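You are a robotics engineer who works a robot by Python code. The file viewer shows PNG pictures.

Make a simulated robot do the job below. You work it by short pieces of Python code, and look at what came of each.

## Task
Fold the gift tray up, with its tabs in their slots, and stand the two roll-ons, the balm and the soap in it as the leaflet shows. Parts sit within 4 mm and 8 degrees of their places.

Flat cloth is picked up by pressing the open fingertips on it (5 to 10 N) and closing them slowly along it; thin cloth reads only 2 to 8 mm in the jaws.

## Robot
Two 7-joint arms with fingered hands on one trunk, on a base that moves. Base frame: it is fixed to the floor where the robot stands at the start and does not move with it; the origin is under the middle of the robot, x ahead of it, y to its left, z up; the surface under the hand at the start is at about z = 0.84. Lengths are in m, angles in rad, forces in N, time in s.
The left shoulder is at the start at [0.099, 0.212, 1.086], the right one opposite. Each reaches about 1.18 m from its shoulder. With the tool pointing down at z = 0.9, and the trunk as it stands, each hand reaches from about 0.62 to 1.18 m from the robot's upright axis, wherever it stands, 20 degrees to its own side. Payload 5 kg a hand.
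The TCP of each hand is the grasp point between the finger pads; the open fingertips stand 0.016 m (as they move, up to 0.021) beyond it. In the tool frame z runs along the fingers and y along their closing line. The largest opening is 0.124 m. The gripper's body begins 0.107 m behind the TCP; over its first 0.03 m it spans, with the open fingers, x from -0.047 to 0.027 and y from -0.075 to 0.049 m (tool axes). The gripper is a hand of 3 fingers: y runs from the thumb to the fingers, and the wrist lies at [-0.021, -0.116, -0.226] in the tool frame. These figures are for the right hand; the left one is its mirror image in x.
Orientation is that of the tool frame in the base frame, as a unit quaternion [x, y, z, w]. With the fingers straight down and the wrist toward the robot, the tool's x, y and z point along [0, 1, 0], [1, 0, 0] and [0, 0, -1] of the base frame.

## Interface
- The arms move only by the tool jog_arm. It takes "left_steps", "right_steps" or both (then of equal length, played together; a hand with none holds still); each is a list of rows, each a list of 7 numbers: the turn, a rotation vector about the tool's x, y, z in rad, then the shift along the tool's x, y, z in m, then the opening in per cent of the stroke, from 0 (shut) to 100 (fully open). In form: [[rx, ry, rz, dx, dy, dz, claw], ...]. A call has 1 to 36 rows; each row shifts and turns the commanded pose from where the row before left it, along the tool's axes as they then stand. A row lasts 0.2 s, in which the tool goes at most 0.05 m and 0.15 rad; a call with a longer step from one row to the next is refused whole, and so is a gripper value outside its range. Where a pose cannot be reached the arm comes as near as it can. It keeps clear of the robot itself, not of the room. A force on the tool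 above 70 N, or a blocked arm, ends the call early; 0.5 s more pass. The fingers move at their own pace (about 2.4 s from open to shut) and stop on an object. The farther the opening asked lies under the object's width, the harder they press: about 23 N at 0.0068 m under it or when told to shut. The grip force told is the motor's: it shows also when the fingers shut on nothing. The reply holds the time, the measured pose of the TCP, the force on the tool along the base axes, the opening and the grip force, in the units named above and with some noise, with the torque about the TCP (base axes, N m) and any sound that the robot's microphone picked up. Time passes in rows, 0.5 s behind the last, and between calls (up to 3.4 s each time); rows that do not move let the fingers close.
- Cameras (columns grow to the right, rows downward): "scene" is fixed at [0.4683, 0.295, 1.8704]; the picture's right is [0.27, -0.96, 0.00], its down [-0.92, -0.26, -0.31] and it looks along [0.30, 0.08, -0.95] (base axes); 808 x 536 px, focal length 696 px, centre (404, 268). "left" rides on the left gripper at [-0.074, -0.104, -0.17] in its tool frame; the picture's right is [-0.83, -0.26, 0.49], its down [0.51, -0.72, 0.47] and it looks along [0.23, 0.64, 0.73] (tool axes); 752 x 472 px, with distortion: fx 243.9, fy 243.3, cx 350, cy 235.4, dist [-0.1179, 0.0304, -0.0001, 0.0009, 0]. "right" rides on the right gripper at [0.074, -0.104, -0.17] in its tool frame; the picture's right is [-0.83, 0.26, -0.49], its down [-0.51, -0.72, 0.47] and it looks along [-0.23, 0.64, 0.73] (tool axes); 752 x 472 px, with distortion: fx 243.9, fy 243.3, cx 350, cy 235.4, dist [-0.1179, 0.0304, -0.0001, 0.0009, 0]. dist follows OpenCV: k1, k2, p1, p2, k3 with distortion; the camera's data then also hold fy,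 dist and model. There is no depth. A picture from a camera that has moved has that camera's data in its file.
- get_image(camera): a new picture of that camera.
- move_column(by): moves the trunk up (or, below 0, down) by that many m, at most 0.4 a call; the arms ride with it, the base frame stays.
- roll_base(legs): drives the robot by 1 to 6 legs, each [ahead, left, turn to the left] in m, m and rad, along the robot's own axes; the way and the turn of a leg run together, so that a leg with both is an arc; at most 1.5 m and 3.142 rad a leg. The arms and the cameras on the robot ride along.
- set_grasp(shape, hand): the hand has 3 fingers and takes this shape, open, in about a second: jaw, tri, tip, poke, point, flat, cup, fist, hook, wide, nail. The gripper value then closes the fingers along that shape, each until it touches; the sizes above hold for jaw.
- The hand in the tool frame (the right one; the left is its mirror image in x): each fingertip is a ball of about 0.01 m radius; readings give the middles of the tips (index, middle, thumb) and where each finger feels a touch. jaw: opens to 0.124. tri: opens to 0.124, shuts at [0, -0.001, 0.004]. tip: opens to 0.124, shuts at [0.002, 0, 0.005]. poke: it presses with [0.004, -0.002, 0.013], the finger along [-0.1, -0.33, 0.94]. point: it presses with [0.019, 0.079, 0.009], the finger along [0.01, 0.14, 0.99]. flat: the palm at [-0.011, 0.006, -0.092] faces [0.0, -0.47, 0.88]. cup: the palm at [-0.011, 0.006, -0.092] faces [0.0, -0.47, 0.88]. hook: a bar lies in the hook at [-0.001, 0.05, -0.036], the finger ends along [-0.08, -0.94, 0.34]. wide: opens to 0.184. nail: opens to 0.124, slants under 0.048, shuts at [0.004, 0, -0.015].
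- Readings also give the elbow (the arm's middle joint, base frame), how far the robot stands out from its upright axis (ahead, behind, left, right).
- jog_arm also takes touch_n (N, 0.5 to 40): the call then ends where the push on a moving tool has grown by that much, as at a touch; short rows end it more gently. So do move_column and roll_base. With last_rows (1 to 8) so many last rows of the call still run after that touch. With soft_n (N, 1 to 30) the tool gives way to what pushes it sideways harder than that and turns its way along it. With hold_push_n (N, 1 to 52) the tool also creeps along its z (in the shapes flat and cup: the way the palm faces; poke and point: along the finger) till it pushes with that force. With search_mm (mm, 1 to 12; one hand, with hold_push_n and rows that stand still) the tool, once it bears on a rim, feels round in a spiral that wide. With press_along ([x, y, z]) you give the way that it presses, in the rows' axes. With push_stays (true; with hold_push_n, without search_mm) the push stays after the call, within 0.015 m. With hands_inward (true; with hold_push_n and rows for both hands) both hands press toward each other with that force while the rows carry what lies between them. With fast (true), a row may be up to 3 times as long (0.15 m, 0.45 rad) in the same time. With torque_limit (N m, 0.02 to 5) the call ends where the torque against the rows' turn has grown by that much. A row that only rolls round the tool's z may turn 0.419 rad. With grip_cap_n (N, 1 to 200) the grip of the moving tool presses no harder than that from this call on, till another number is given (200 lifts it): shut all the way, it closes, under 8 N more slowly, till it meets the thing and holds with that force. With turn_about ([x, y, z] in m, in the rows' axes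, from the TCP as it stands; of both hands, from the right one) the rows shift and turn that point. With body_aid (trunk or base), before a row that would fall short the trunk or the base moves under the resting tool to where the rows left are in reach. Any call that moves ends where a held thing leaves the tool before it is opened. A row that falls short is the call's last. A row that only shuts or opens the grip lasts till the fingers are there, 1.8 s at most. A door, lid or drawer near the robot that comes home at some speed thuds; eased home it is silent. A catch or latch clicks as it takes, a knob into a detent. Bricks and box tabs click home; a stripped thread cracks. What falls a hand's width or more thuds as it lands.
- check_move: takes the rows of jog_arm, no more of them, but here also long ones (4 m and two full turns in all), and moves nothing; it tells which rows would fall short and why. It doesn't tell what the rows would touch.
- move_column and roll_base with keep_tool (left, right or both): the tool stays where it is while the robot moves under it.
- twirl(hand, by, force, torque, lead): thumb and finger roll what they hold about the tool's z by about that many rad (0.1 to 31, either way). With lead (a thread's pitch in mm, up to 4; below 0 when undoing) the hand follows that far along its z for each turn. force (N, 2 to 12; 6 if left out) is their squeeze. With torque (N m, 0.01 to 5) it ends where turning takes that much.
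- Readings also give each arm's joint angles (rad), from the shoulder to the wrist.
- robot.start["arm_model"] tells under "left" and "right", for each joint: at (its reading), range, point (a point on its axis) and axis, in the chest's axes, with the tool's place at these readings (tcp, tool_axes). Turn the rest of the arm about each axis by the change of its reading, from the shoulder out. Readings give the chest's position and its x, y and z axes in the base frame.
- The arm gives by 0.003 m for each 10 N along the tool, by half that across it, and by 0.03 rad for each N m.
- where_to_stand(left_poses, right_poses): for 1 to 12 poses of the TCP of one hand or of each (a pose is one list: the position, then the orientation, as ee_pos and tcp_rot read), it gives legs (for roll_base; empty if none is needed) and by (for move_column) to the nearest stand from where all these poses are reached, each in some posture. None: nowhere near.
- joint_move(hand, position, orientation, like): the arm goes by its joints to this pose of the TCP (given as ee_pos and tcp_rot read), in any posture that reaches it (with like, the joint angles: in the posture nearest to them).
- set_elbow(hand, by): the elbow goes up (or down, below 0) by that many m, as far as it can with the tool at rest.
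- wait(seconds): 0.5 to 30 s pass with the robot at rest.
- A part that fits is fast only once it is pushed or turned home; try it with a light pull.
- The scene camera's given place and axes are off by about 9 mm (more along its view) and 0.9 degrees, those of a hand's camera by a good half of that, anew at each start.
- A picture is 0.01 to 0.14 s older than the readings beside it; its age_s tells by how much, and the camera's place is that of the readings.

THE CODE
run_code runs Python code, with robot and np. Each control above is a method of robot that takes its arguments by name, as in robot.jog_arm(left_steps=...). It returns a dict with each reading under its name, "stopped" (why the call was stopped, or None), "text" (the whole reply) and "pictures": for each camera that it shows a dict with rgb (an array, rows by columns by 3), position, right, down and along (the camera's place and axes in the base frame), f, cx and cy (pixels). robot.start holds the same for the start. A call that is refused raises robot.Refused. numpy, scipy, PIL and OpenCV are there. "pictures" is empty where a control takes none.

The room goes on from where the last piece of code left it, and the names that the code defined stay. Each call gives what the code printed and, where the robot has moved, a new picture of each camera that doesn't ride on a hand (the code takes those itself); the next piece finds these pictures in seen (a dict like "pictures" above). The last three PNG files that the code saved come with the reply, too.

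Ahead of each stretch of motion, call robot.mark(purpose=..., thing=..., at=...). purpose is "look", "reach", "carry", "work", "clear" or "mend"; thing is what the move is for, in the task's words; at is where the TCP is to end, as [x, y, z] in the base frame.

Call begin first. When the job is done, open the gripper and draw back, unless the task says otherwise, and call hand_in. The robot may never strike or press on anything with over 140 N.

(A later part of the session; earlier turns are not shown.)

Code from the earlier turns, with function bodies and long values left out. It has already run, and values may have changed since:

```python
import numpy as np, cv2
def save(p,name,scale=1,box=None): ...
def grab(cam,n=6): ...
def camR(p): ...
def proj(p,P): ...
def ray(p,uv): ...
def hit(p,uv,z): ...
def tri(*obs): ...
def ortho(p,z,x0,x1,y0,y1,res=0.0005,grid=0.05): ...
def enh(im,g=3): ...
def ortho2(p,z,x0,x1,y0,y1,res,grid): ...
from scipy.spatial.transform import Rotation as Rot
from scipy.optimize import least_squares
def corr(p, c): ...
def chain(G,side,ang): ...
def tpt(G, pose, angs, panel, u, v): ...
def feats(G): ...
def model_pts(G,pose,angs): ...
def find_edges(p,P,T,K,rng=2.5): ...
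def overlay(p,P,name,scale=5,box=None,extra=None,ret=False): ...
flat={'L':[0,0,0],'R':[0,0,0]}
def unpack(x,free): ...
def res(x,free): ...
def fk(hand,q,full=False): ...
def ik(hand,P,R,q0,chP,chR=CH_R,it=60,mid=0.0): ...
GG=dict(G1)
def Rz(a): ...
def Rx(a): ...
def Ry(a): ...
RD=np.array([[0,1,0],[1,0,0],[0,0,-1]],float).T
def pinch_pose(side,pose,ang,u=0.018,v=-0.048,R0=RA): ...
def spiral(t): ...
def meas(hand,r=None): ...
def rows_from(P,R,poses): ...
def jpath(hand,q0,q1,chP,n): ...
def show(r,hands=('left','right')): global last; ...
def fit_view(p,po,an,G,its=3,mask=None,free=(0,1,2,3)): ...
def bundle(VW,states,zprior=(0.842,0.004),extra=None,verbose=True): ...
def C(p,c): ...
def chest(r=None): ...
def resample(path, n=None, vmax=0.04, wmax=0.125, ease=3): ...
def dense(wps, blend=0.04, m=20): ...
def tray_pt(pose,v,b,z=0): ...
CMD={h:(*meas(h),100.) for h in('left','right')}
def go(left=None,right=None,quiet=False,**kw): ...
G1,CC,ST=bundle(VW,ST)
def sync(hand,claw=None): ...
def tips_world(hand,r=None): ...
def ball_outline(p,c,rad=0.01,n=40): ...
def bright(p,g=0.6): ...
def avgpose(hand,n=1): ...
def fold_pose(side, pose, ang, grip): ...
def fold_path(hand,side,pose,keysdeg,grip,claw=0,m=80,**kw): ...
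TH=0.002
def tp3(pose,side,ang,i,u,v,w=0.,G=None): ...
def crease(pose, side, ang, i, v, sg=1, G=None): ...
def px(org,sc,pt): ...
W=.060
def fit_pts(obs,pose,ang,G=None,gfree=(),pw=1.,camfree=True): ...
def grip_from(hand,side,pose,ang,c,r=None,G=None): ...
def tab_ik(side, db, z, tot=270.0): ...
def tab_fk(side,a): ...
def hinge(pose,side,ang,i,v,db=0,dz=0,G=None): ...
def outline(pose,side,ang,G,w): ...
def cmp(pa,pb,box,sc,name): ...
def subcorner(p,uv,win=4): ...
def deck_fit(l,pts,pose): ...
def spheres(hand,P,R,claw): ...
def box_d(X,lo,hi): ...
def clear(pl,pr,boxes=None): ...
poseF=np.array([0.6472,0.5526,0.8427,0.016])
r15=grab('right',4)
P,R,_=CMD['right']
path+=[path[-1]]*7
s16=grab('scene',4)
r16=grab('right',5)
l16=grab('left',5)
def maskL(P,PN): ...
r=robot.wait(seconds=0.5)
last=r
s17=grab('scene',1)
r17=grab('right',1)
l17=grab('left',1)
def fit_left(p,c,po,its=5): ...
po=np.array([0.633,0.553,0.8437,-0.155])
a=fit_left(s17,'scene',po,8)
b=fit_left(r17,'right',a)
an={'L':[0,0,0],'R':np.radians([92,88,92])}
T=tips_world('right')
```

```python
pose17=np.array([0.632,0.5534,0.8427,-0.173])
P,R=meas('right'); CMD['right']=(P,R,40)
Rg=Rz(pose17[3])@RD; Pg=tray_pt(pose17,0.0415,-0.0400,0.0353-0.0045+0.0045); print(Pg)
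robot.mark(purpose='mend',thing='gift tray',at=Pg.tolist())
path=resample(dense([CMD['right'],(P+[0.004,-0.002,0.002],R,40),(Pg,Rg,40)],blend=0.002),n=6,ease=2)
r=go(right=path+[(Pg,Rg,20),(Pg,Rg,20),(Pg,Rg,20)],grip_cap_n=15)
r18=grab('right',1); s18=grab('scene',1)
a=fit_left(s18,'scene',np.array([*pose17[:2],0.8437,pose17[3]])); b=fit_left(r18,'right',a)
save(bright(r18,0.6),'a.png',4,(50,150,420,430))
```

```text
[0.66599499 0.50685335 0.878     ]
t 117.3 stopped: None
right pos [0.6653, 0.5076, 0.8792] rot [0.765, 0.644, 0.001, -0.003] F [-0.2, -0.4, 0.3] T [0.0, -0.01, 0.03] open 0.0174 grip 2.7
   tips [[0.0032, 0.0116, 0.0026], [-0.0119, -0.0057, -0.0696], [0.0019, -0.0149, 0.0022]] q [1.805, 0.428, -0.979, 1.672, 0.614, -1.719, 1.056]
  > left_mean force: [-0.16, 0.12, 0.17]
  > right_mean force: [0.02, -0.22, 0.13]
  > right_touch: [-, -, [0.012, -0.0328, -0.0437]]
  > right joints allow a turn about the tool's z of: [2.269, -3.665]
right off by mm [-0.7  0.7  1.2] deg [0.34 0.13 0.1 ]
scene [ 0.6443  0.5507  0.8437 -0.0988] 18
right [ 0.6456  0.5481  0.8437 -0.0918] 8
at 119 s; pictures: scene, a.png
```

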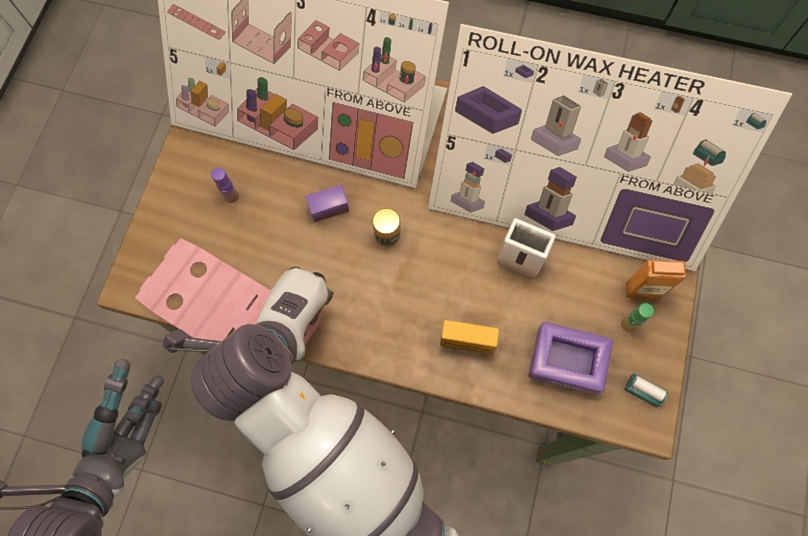

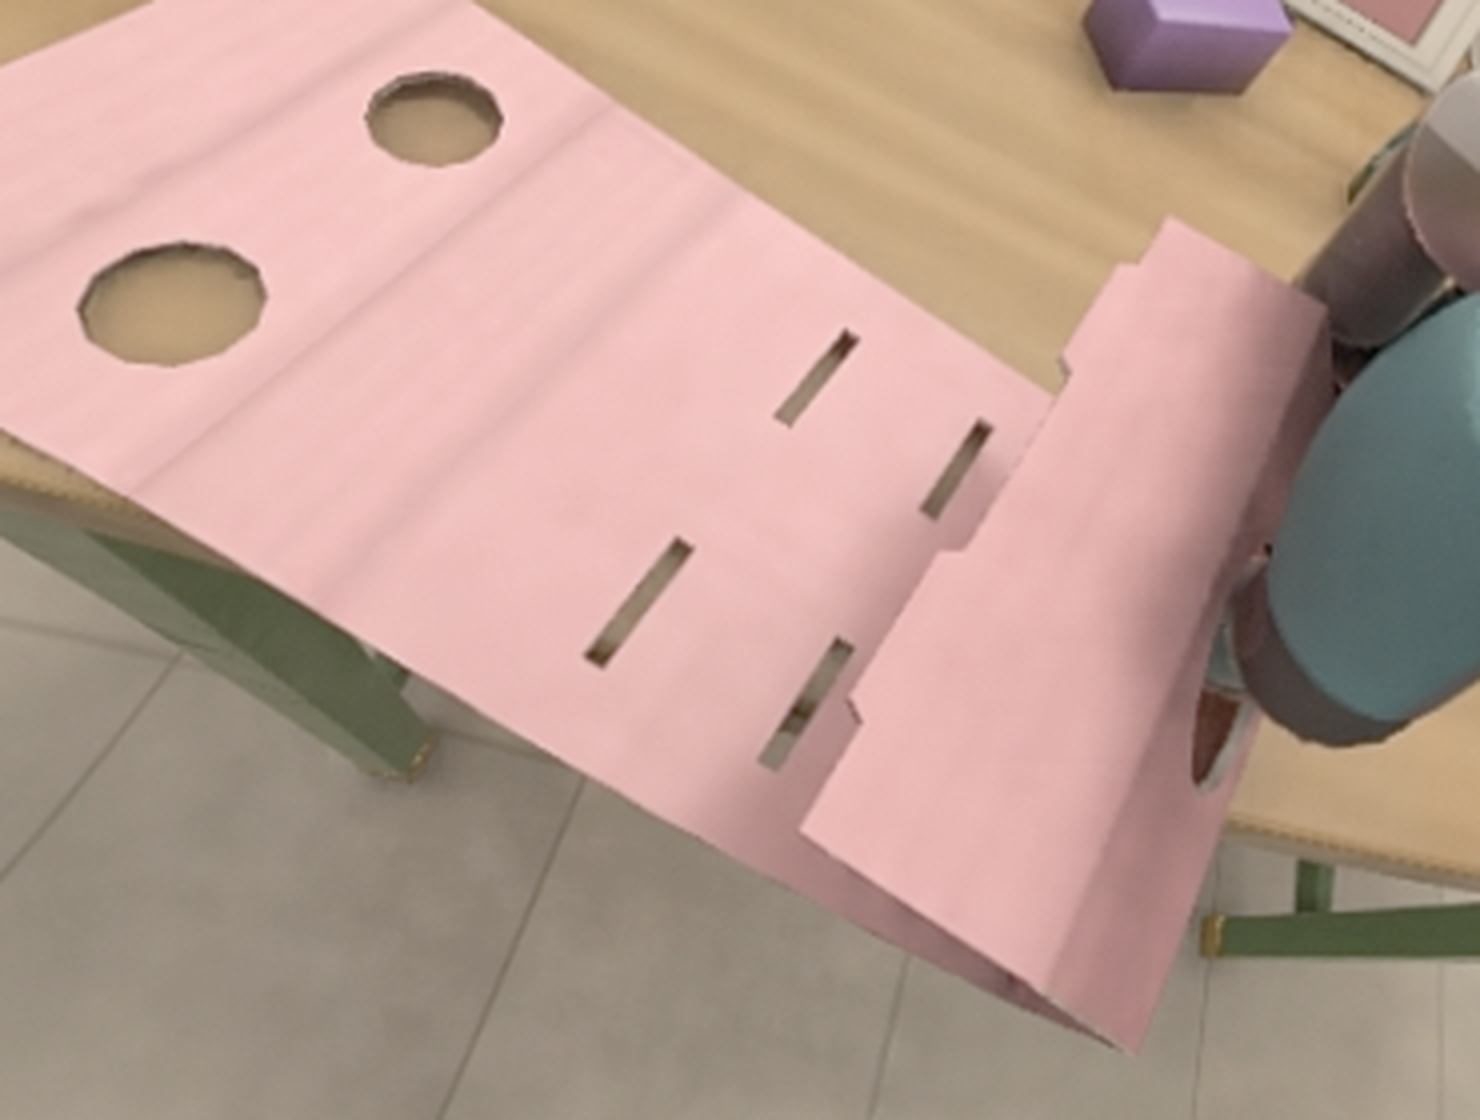

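```python
print(last['text'])
l18=grab('left',2); r18=grab('right',2); s18=grab('scene',2)
save(bright(l18,0.5),'a.png',6,(180,280,440,472)); save(bright(r18,0.6),'b.png',2); save(s18,'c.png',5,(125,225,350,410))
```

```text
t: 117.3
left_ee_pos: [0.531, 0.7199, 0.8383]
left_tcp_rot: [-0.502, 0.497, -0.497, 0.504]
left_force: [0.1, -0.7, -0.1]
left_mean force: [-0.16, 0.12, 0.17]
left_wrist_torque: [-0.03, -0.01, 0.01]
left_opening: 0.1168
left_grasp_force: 0.1
left_shape: tip
left_fingertips: [[-0.0002, 0.069, 0.0043], [0.0128, -0.0037, -0.0562], [0.0001, -0.0722, 0.0014]]
left_joint angles: [0.784, -0.237, -0.045, 2.325, -0.209, -1.543, 3.014]
left_elbow: [0.0025, 0.6452, 0.6322]
right_ee_pos: [0.6653, 0.5076, 0.8792]
right_tcp_rot: [0.765, 0.644, 0.001, -0.003]
right_force: [-0.2, -0.4, 0.3]
right_mean force: [0.02, -0.22, 0.13]
right_wrist_torque: [0.0, -0.01, 0.03]
right_opening: 0.0174
right_grasp_force: 2.7
right_shape: tip
right_fingertips: [[0.0032, 0.0116, 0.0026], [-0.0119, -0.0057, -0.0696], [0.0019, -0.0149, 0.0022]]
right_touch: [-, -, [0.012, -0.0328, -0.0437]]
right_joint angles: [1.805, 0.428, -0.979, 1.672, 0.614, -1.719, 1.056]
right_elbow: [0.3204, 0.1649, 0.9314]
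right joints allow a turn about the tool's z of: [2.269, -3.665]
trunk travel left (down, up): [-0.275, 0.288]
robot x, y, heading: [-0.1982, 0.547, 0.004]
stands out: [0.919, 0.297, 0.291, 0.476]
chest position: [-0.1169, 0.5469, 1.0979]
chest axes: [[0.8074, 0.0033, -0.59], [-0.004, 1.0, 0.0], [0.59, 0.0024, 0.8074]]
at 123 s; pictures: a.png, b.png, c.png
```

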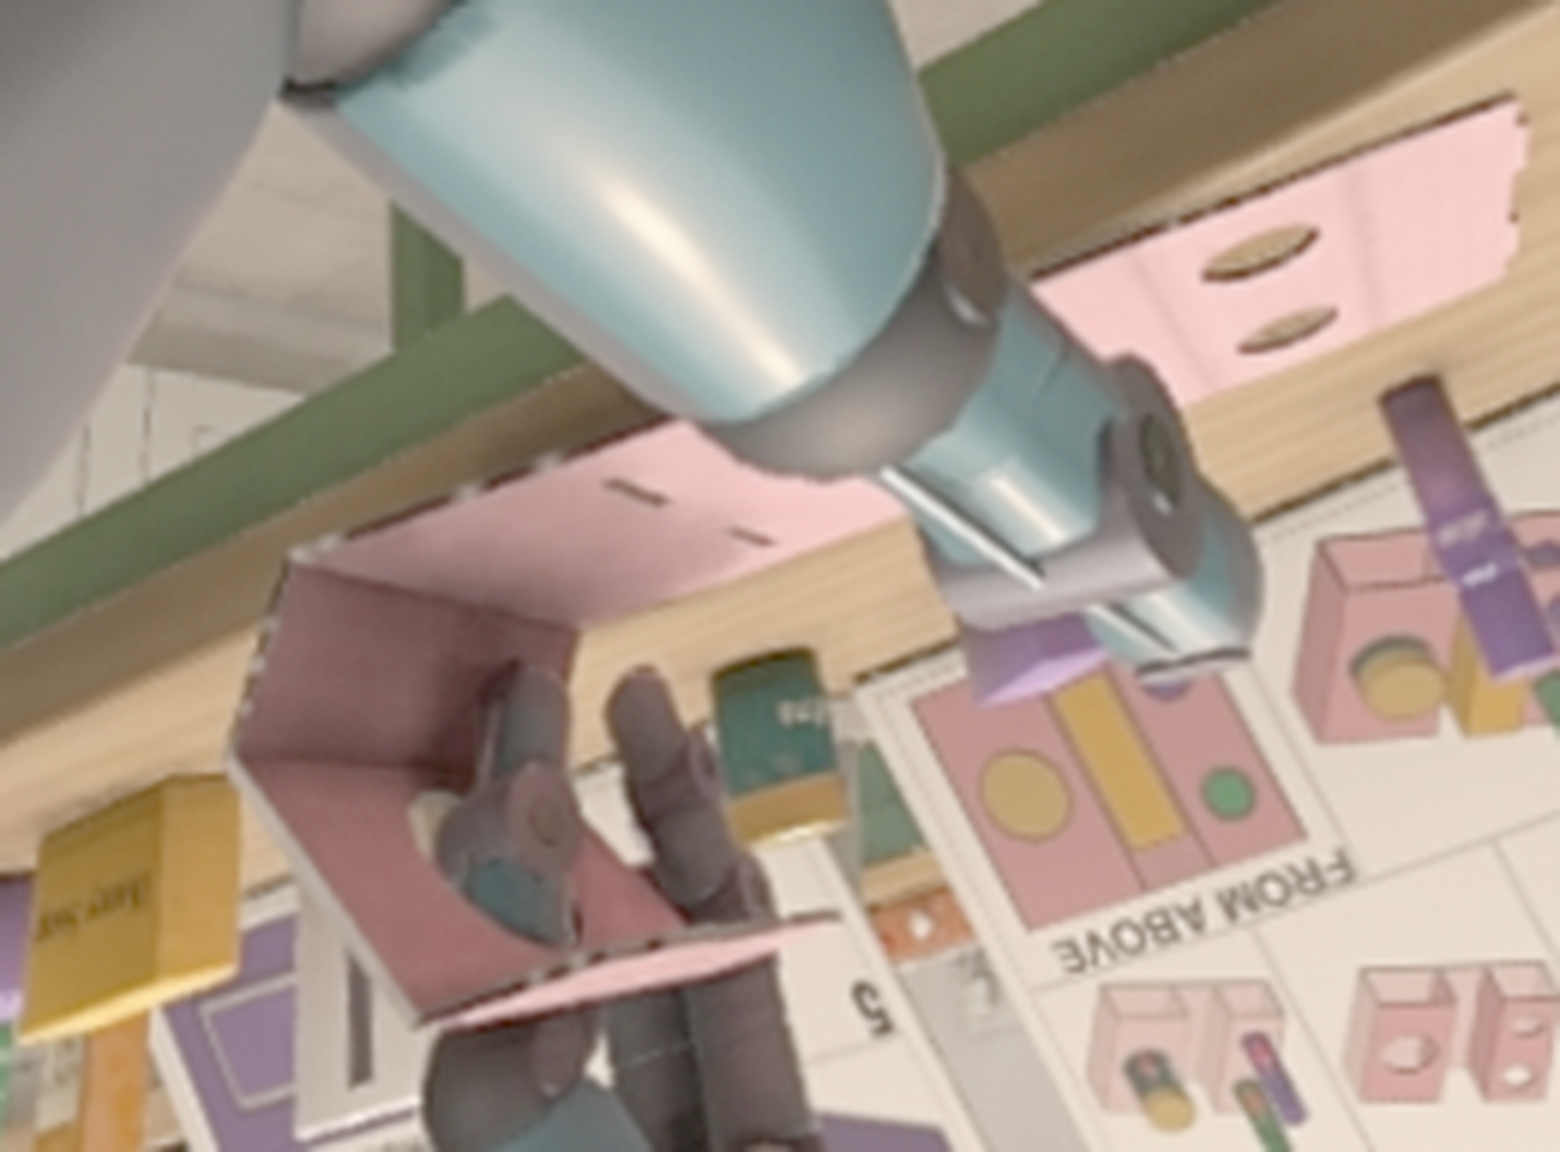

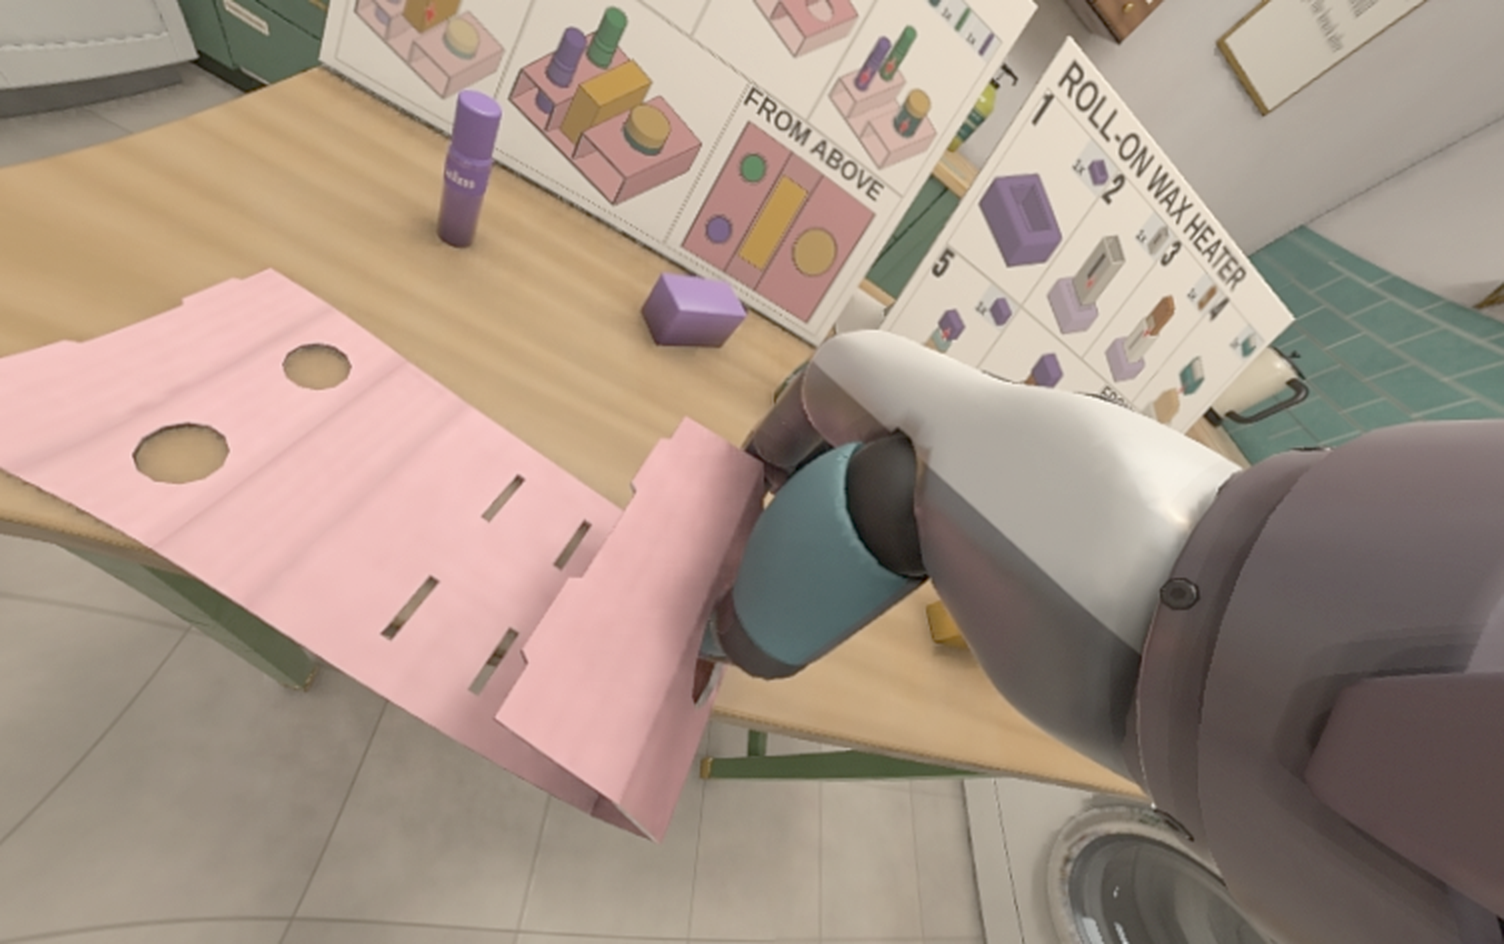

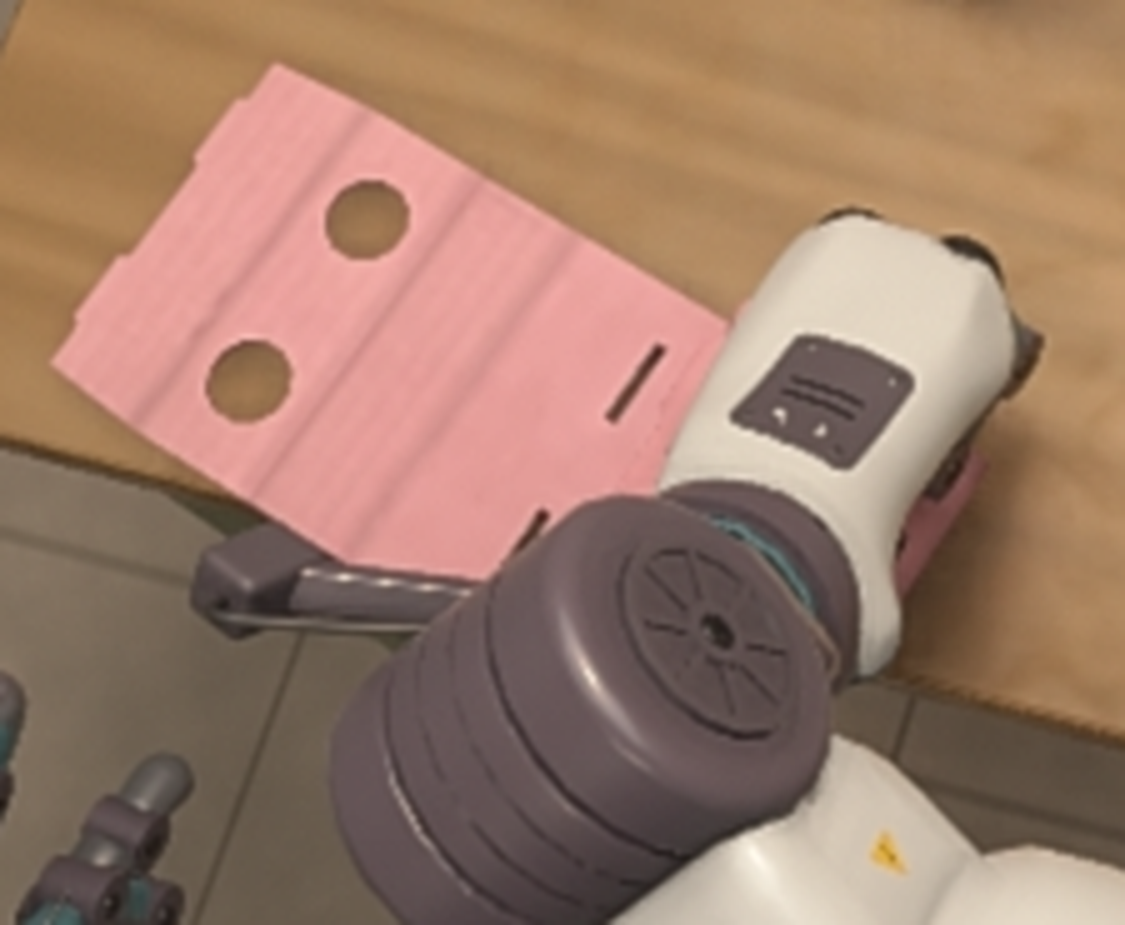

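```python
GG.update(hR=0.0354,dR=0.0615,hL=0.0354,dL=0.0433,B=0.0713)
Z4=np.zeros(4)
def fit6(obs,t0,rv0,angs,free='LR',camsig=(.003,.001)):
    cams=[]
    for p,_,_ in obs:
        if not any(p is c for c in cams): cams.append(p)
    def un(x): return x[:3],Rot.from_rotvec(x[3:6]).as_matrix(),{'L':x[6:9],'R':x[9:12]},x[12:].reshape(-1,6)
    x0=np.r_[t0,rv0,angs['L'],angs['R'],np.zeros(6*len(cams))]
    def f(x):
        t,R,an,d=un(x); cc=[corr(c,e) for c,e in zip(cams,d)]
        r=[(proj(cc[[c is p for c in cams].index(True)],R@fn(an)+t)-uv)/0.6 for p,uv,fn in obs]
        return np.concatenate(r+[(x[6:9]-x0[6:9])/(0.3 if 'L' in free else 1e-3),(x[9:12]-x0[9:12])/(0.5 if 'R' in free else 1e-3),(d/np.array([camsig[0]]*3+[camsig[1]]*3)).ravel()])
    sol=least_squares(f,x0,x_scale=1e-3,loss='soft_l1',f_scale=2); t,R,an,d=un(sol.x)
    print('t',t.round(4),'rpy',Rot.from_matrix(R).as_euler('xyz',degrees=True).round(1),{k:np.degrees(v).round(1) for k,v in an.items()}); print((sol.fun[:2*len(obs)]*.6).reshape(-1,2).round(1).tolist()); print(d.round(4))
    return t,R,an
Hn=lambda s,i,v:(lambda an:hinge(Z4,s,an[s],i,v))
Cr=lambda s,i,v:(lambda an:crease(Z4,s,an[s],i,v))
Pn_=lambda s,i,u,v,w=0.:(lambda an:tp3(Z4,s,an[s],i,u,v,w))
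Lc=C(l18,'left');Rc=C(r18,'right');Sc=C(s18,'scene'); oL=((180,280),6); oR=((0,0),2); oS=((125,225),5); f_=GG['fR']; h2=TH/2
obs18=[(Lc,px(*oL,(296,553)),Hn('R',0,-W)),(Lc,px(*oL,(232,760)),Hn('R',1,-W)),(Lc,px(*oL,(420,1025)),Hn('R',2,-W)),(Lc,px(*oL,(580,631)),Cr('R',0,W)),(Lc,px(*oL,(686,925)),Cr('R',2,W)),
(Lc,px(*oL,(838,914)),Pn_('R',2,f_,W-.003)),(Lc,px(*oL,(1513,97)),Pn_('L',2,f_,-W+.003,h2)),(Lc,px(*oL,(1503,275)),Pn_('L',2,f_,W-.003,h2)),
(Lc,px(*oL,(1260,254)),Pn_('L',1,.0219,-.03,h2)),(Lc,px(*oL,(1287,331)),Pn_('L',1,.0219,.03,h2)),
(Rc,px(*oR,(687,418)),Pn_('R',2,f_,W-.003,-h2)),(Rc,px(*oR,(497,718)),Pn_('R',2,f_,-W+.003,-h2)),(Rc,px(*oR,(620,799)),Hn('R',2,-W)),(Rc,px(*oR,(657,840)),Hn('R',1,-W)),
(Rc,px(*oR,(520,478)),Pn_('R',-1,GG['sL'],.044,h2)),(Rc,px(*oR,(386,636)),Pn_('R',-1,GG['sL'],-.044,h2)),(Rc,px(*oR,(587,523)),Pn_('R',-1,GG['sR'],.044,h2)),(Rc,px(*oR,(475,691)),Pn_('R',-1,GG['sR'],-.044,h2)),
(Rc,px(*oR,(272,268)),Pn_('L',2,f_,W-.003,h2)),(Rc,px(*oR,(317,366)),Pn_('L',1,.0219,.03,h2)),(Rc,px(*oR,(182,452)),Pn_('L',1,.0219,-.03,h2)),
(Sc,px(*oS,(277,63)),Pn_('L',2,f_,W-.003,h2)),(Sc,px(*oS,(51,362)),Pn_('L',2,f_,-W+.003,h2)),(Sc,px(*oS,(367,220)),Pn_('L',1,.0219,.03,h2)),(Sc,px(*oS,(248,381)),Pn_('L',1,.0219,-.03,h2)),
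(Sc,px(*oS,(661,347)),Pn_('R',-1,GG['sL'],.044,h2)),(Sc,px(*oS,(611,419)),Pn_('R',-1,GG['sL'],.016,h2))]
t18,R18,an18=fit6(obs18,[0.64,0.56,0.85],[0,0,-0.35],{'L':[0,0,0],'R':np.radians([70,50,70])})
for nm,fn in(('c1 near',Hn('R',0,-W)),('c1 far',Hn('R',0,W)),('c2 near',Hn('R',1,-W)),('c2 far',Hn('R',1,W)),('c3 near',Hn('R',2,-W)),('c3 far',Hn('R',2,W)),('hole',Pn_('R',1,.031,0)),('tip',Pn_('R',2,f_,0)),('L end near',Pn_('L',2,f_,-W)),('L end far',Pn_('L',2,f_,W))):
    print(nm,(R18@fn(an18)+t18).round(4))
print(tips_world('right'))
```

```text
t [0.6455 0.579  0.8436] rpy [ -2.   -0.2 -15.9] {'L': array([ 4.2, -1.9, -2.4]), 'R': array([65.1, 59.5, 57.1])}
[[-0.3, 0.4], [-0.3, -0.8], [-1.0, -0.2], [0.8, -0.9], [4.5, 5.0], [0.4, -0.8], [0.1, 0.8], [-0.7, -0.0], [-0.1, 0.4], [-0.0, 0.1], [-0.3, -0.4], [1.0, -0.7], [-0.5, 0.7], [0.1, 0.2], [0.3, -0.5], [-0.8, 0.8], [-0.2, -0.8], [-1.9, 0.3], [-0.2, 0.4], [0.6, -0.1], [0.9, 0.1], [-0.0, 0.0], [0.0, 0.5], [0.1, -0.1], [0.3, -0.1], [0.1, -0.6], [-0.5, 0.3]]
[[ 0.0021 -0.0015 -0.0014 -0.0005  0.0011 -0.0001]
 [ 0.0027 -0.0006 -0.0005 -0.0012  0.      0.0001]
 [ 0.0003 -0.0001  0.0011 -0.      0.      0.    ]]
c1 near [0.5683 0.5269 0.8459]
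c1 far [0.6837 0.4941 0.8463]
c2 near [0.5644 0.5137 0.8784]
c2 far [0.6798 0.4808 0.8789]
c3 near [0.5742 0.5489 0.9279]
c3 far [0.6897 0.5161 0.9283]
hole [0.6271 0.515  0.9036]
tip [0.6412 0.5651 0.926 ]
L end near [0.6381 0.7723 0.8414]
L end far [0.7536 0.7395 0.8418]
[[0.67726965 0.50879074 0.87657901]
 [0.65781696 0.49643707 0.94875324]
 [0.65093704 0.51202532 0.87705949]]
at 123 s; pictures: none, as the robot has not moved
```

```python
P,R=meas('right'); CMD['right']=(P,R,20)
H0=R18@Pn_('R',1,.031,0)(an18)+t18; hT=R.T@(H0-P); print('hole in tool',hT.round(4))
H1=np.array([0.675,0.497,H0[2]]); R1=Rz(np.radians(11))@R
yaw1=np.radians(-4.8)
R2=Rz(yaw1)@Rx(np.radians(38))@RD; hT2=np.array([0,-0.0505,-0.024]); H2=H1-[0,0,0.003]
print(R2[:,2])
path=[]
for t in np.linspace(0,1,21):
    Rt=Rz(np.radians(11*t))@R; path.append((H0*(1-t)+H1*t-Rt@hT,Rt,20))
pa=resample(path,vmax=0.008)
path=[]
for t in np.linspace(0,1,21):
    Rt=R1@Rot.from_rotvec(t*Rot.from_matrix(R1.T@R2).as_rotvec()).as_matrix(); path.append((H1*(1-t)+H2*t-Rt@(hT*(1-t)+hT2*t),Rt,20+35*t))
pb=resample(path,vmax=0.008,wmax=0.07)
print(len(pa),len(pb),robot.check_move(right_steps=rows_from(P,R,pa+pb))['text'][:80])
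robot.mark(purpose='mend',thing='gift tray',at=pb[-1][0].tolist())
r=go(right=pa+pb,grip_cap_n=200)
l19=grab('left',2); r19=grab('right',2); s19=grab('scene',2)
save(bright(l19,0.5),'a.png',6,(180,280,440,472)); save(bright(r19,0.6),'b.png',2); save(s19,'c.png',5,(140,210,380,410))
```

```text
hole in tool [ 0.0009 -0.039  -0.0242]
[ 0.05151722  0.61350226 -0.78801075]
9 12 every row is in reach
right fingertips at the last pose, as now bent (base frame
t 126.0 stopped: stopped in row 2 (right hand): the held thing left the tool; the commanded pose is now the measured one
right pos [0.6652, 0.5076, 0.8792] rot [0.765, 0.644, 0.001, -0.003] F [0.8, 0.4, 0.3] T [0.04, 0.01, 0.01] open 0.0234 grip 0.0
   tips [[0.0021, 0.0214, 0.0066], [-0.0125, -0.0039, -0.0568], [0.0001, -0.0241, 0.0041]] q [1.805, 0.428, -0.979, 1.672, 0.613, -1.721, 1.056]
  > right_touch: [-, -, [-0.0101, -0.0266, -0.0129]]
  > right joints allow a turn about the tool's z of: [2.269, -3.665]
  > stopped in row 2 (right hand): the held thing left the tool; the commanded pose is now the measured one
right off by mm [-61.4   0.1  -2.5] deg [-37.37   4.98  -4.77]
at 129 s; pictures: scene, a.png, b.png, c.png
```

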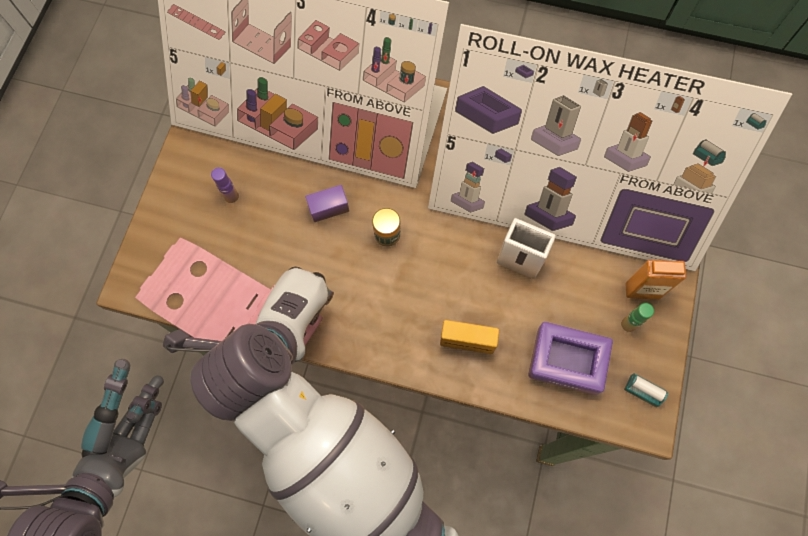

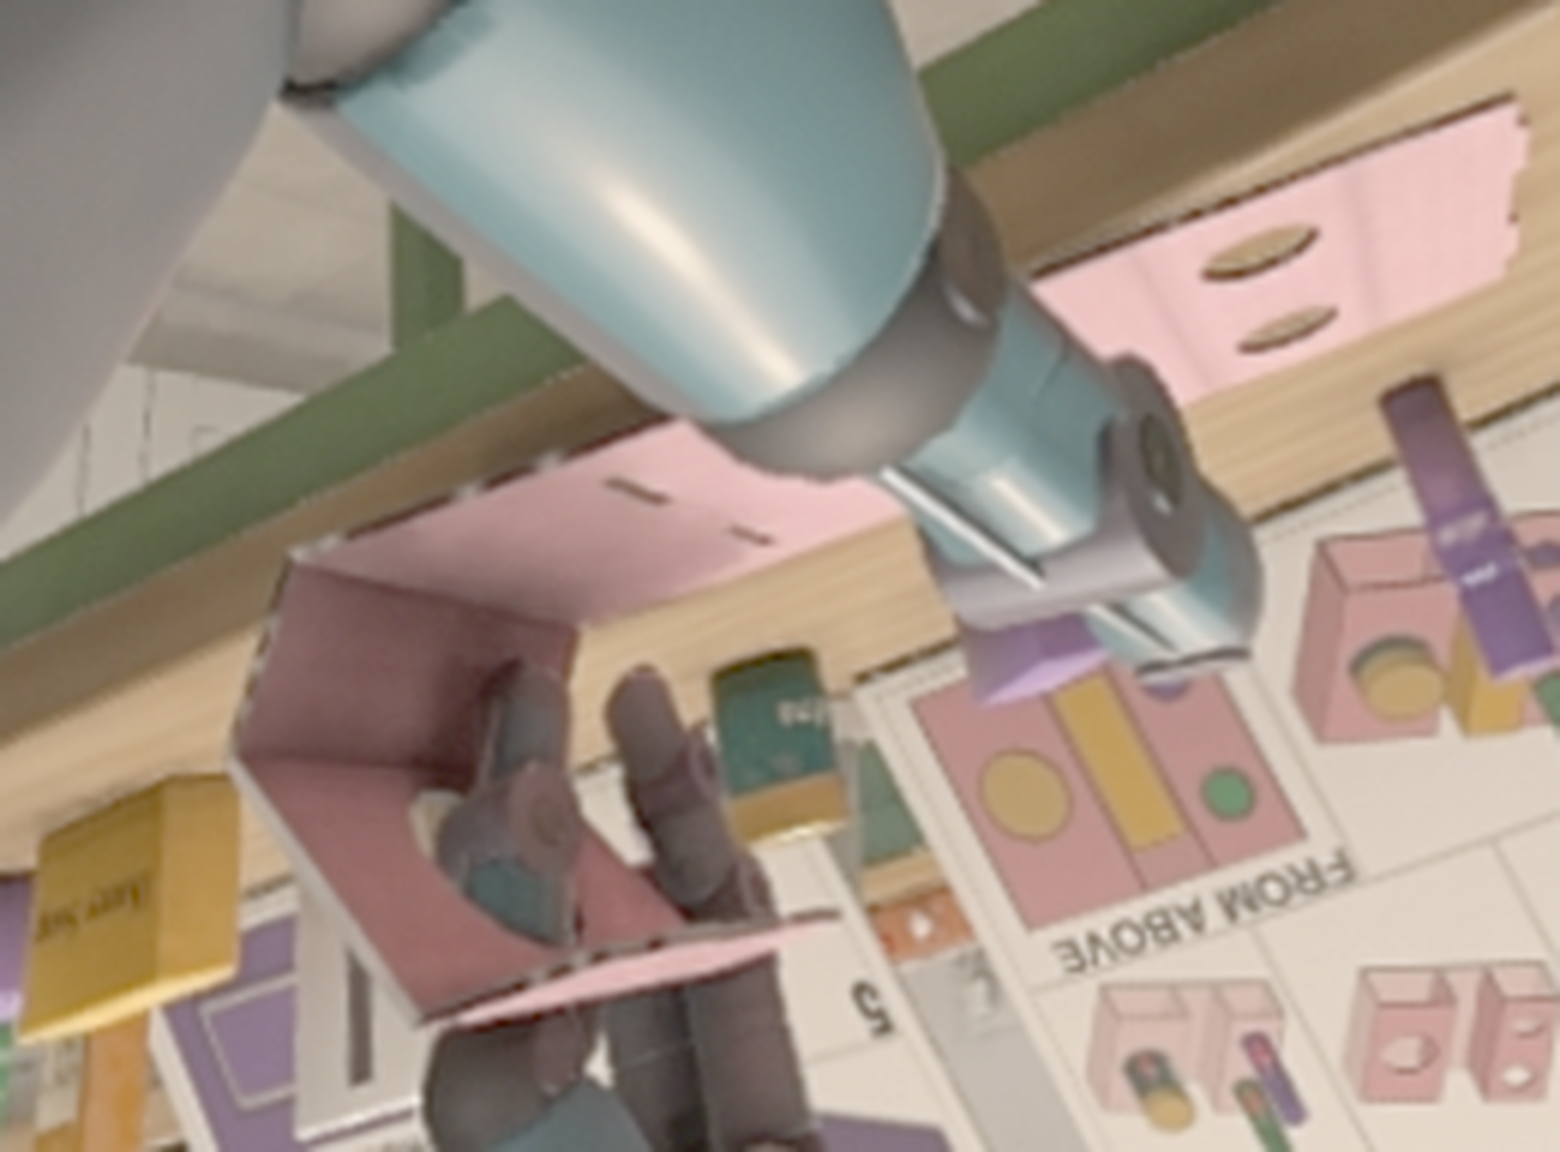

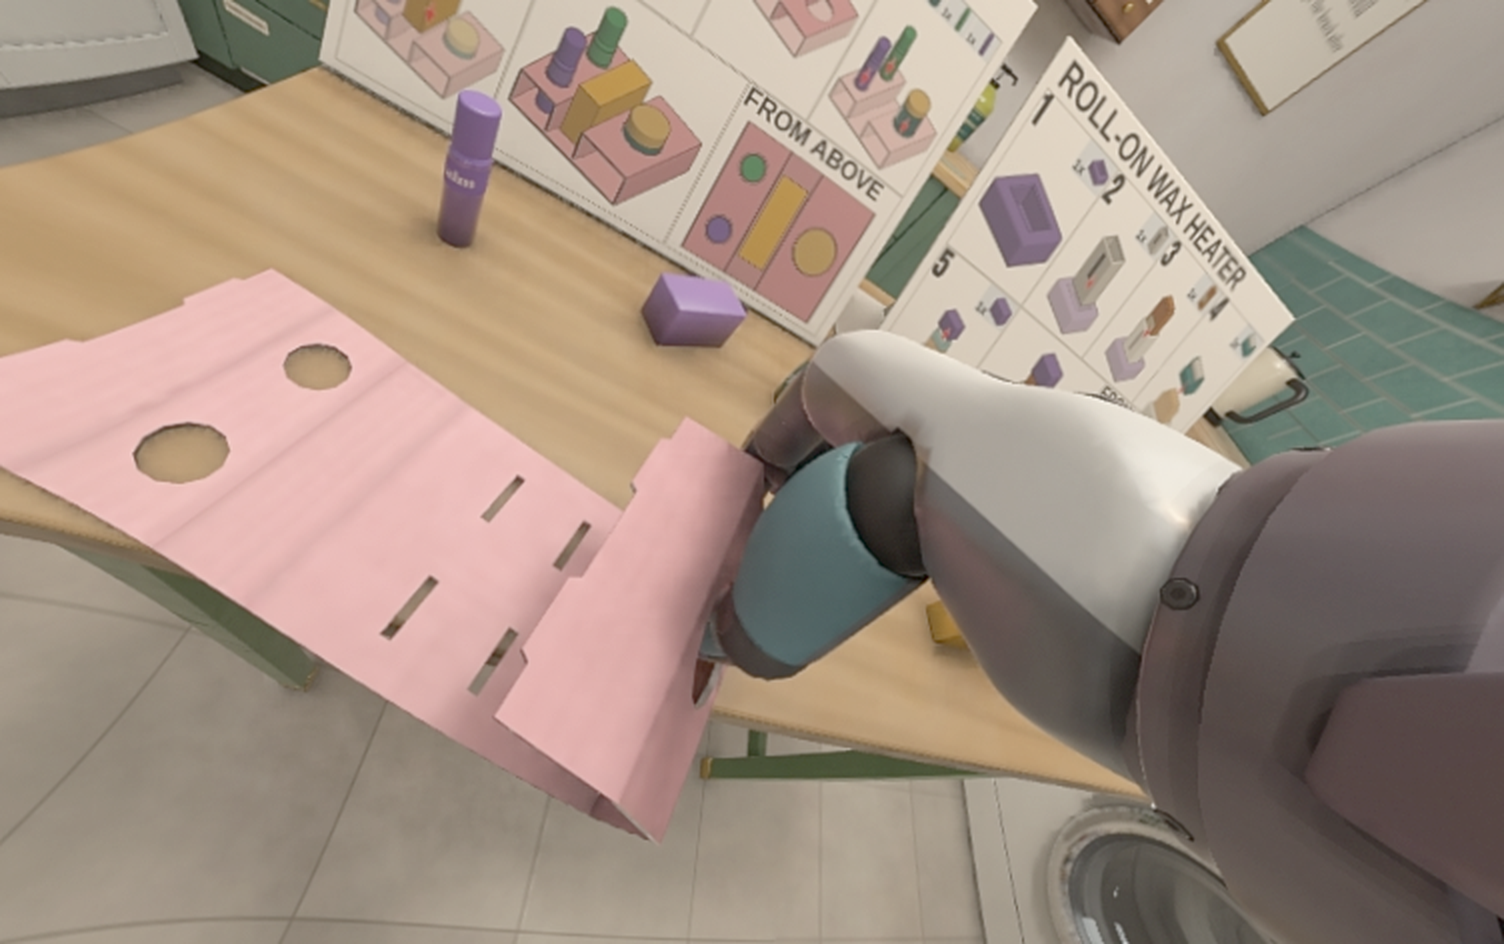

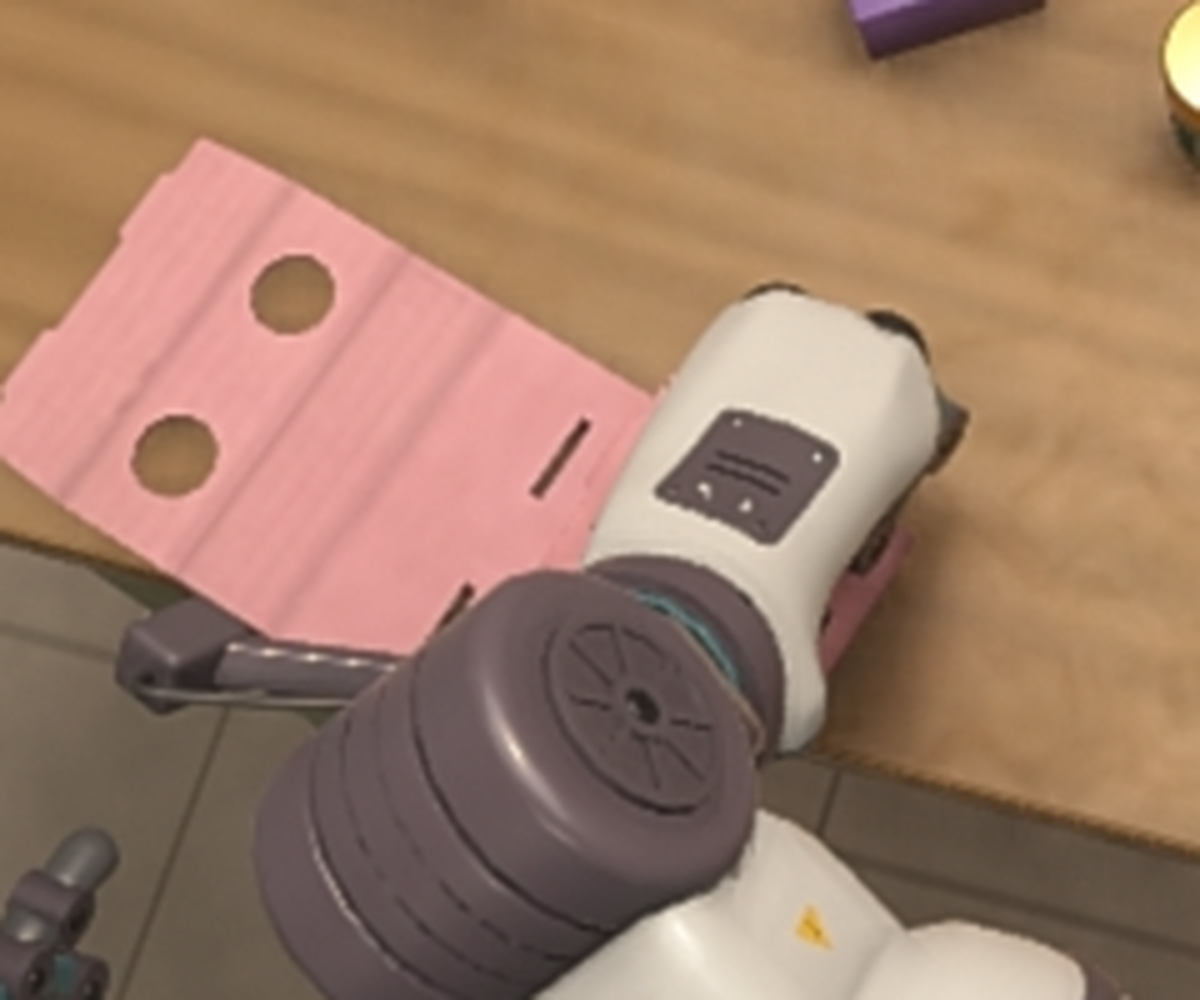

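```python
P,R=meas('right'); CMD['right']=(P,R,20)
robot.mark(purpose='mend',thing='gift tray',at=pb[-1][0].tolist())
r=go(right=pa+pb)
l19=grab('left',2); r19=grab('right',2); s19=grab('scene',2)
save(bright(l19,0.5),'a.png',6,(180,280,440,472)); save(bright(r19,0.6),'b.png',2); save(s19,'c.png',5,(140,210,380,410))
```

```text
t 134.5 stopped: None
right pos [0.7261, 0.5067, 0.8801] rot [0.695, 0.641, 0.24, -0.22] F [-0.1, -0.2, -0.4] T [0.01, 0.0, 0.02] open 0.065 grip 0.0
   tips [[-0.0001, 0.0437, 0.0053], [-0.0125, -0.0039, -0.0568], [0.0002, -0.0442, 0.0043]] q [1.581, 0.49, -0.679, 1.576, 0.888, -1.164, 0.991]
  > right joints allow a turn about the tool's z of: [2.618, -2.443]
right off by mm [-0.5 -0.8 -1.6] deg [-0.01 -0.11  0.13]
at 138 s; pictures: scene, a.png, b.png, c.png
```

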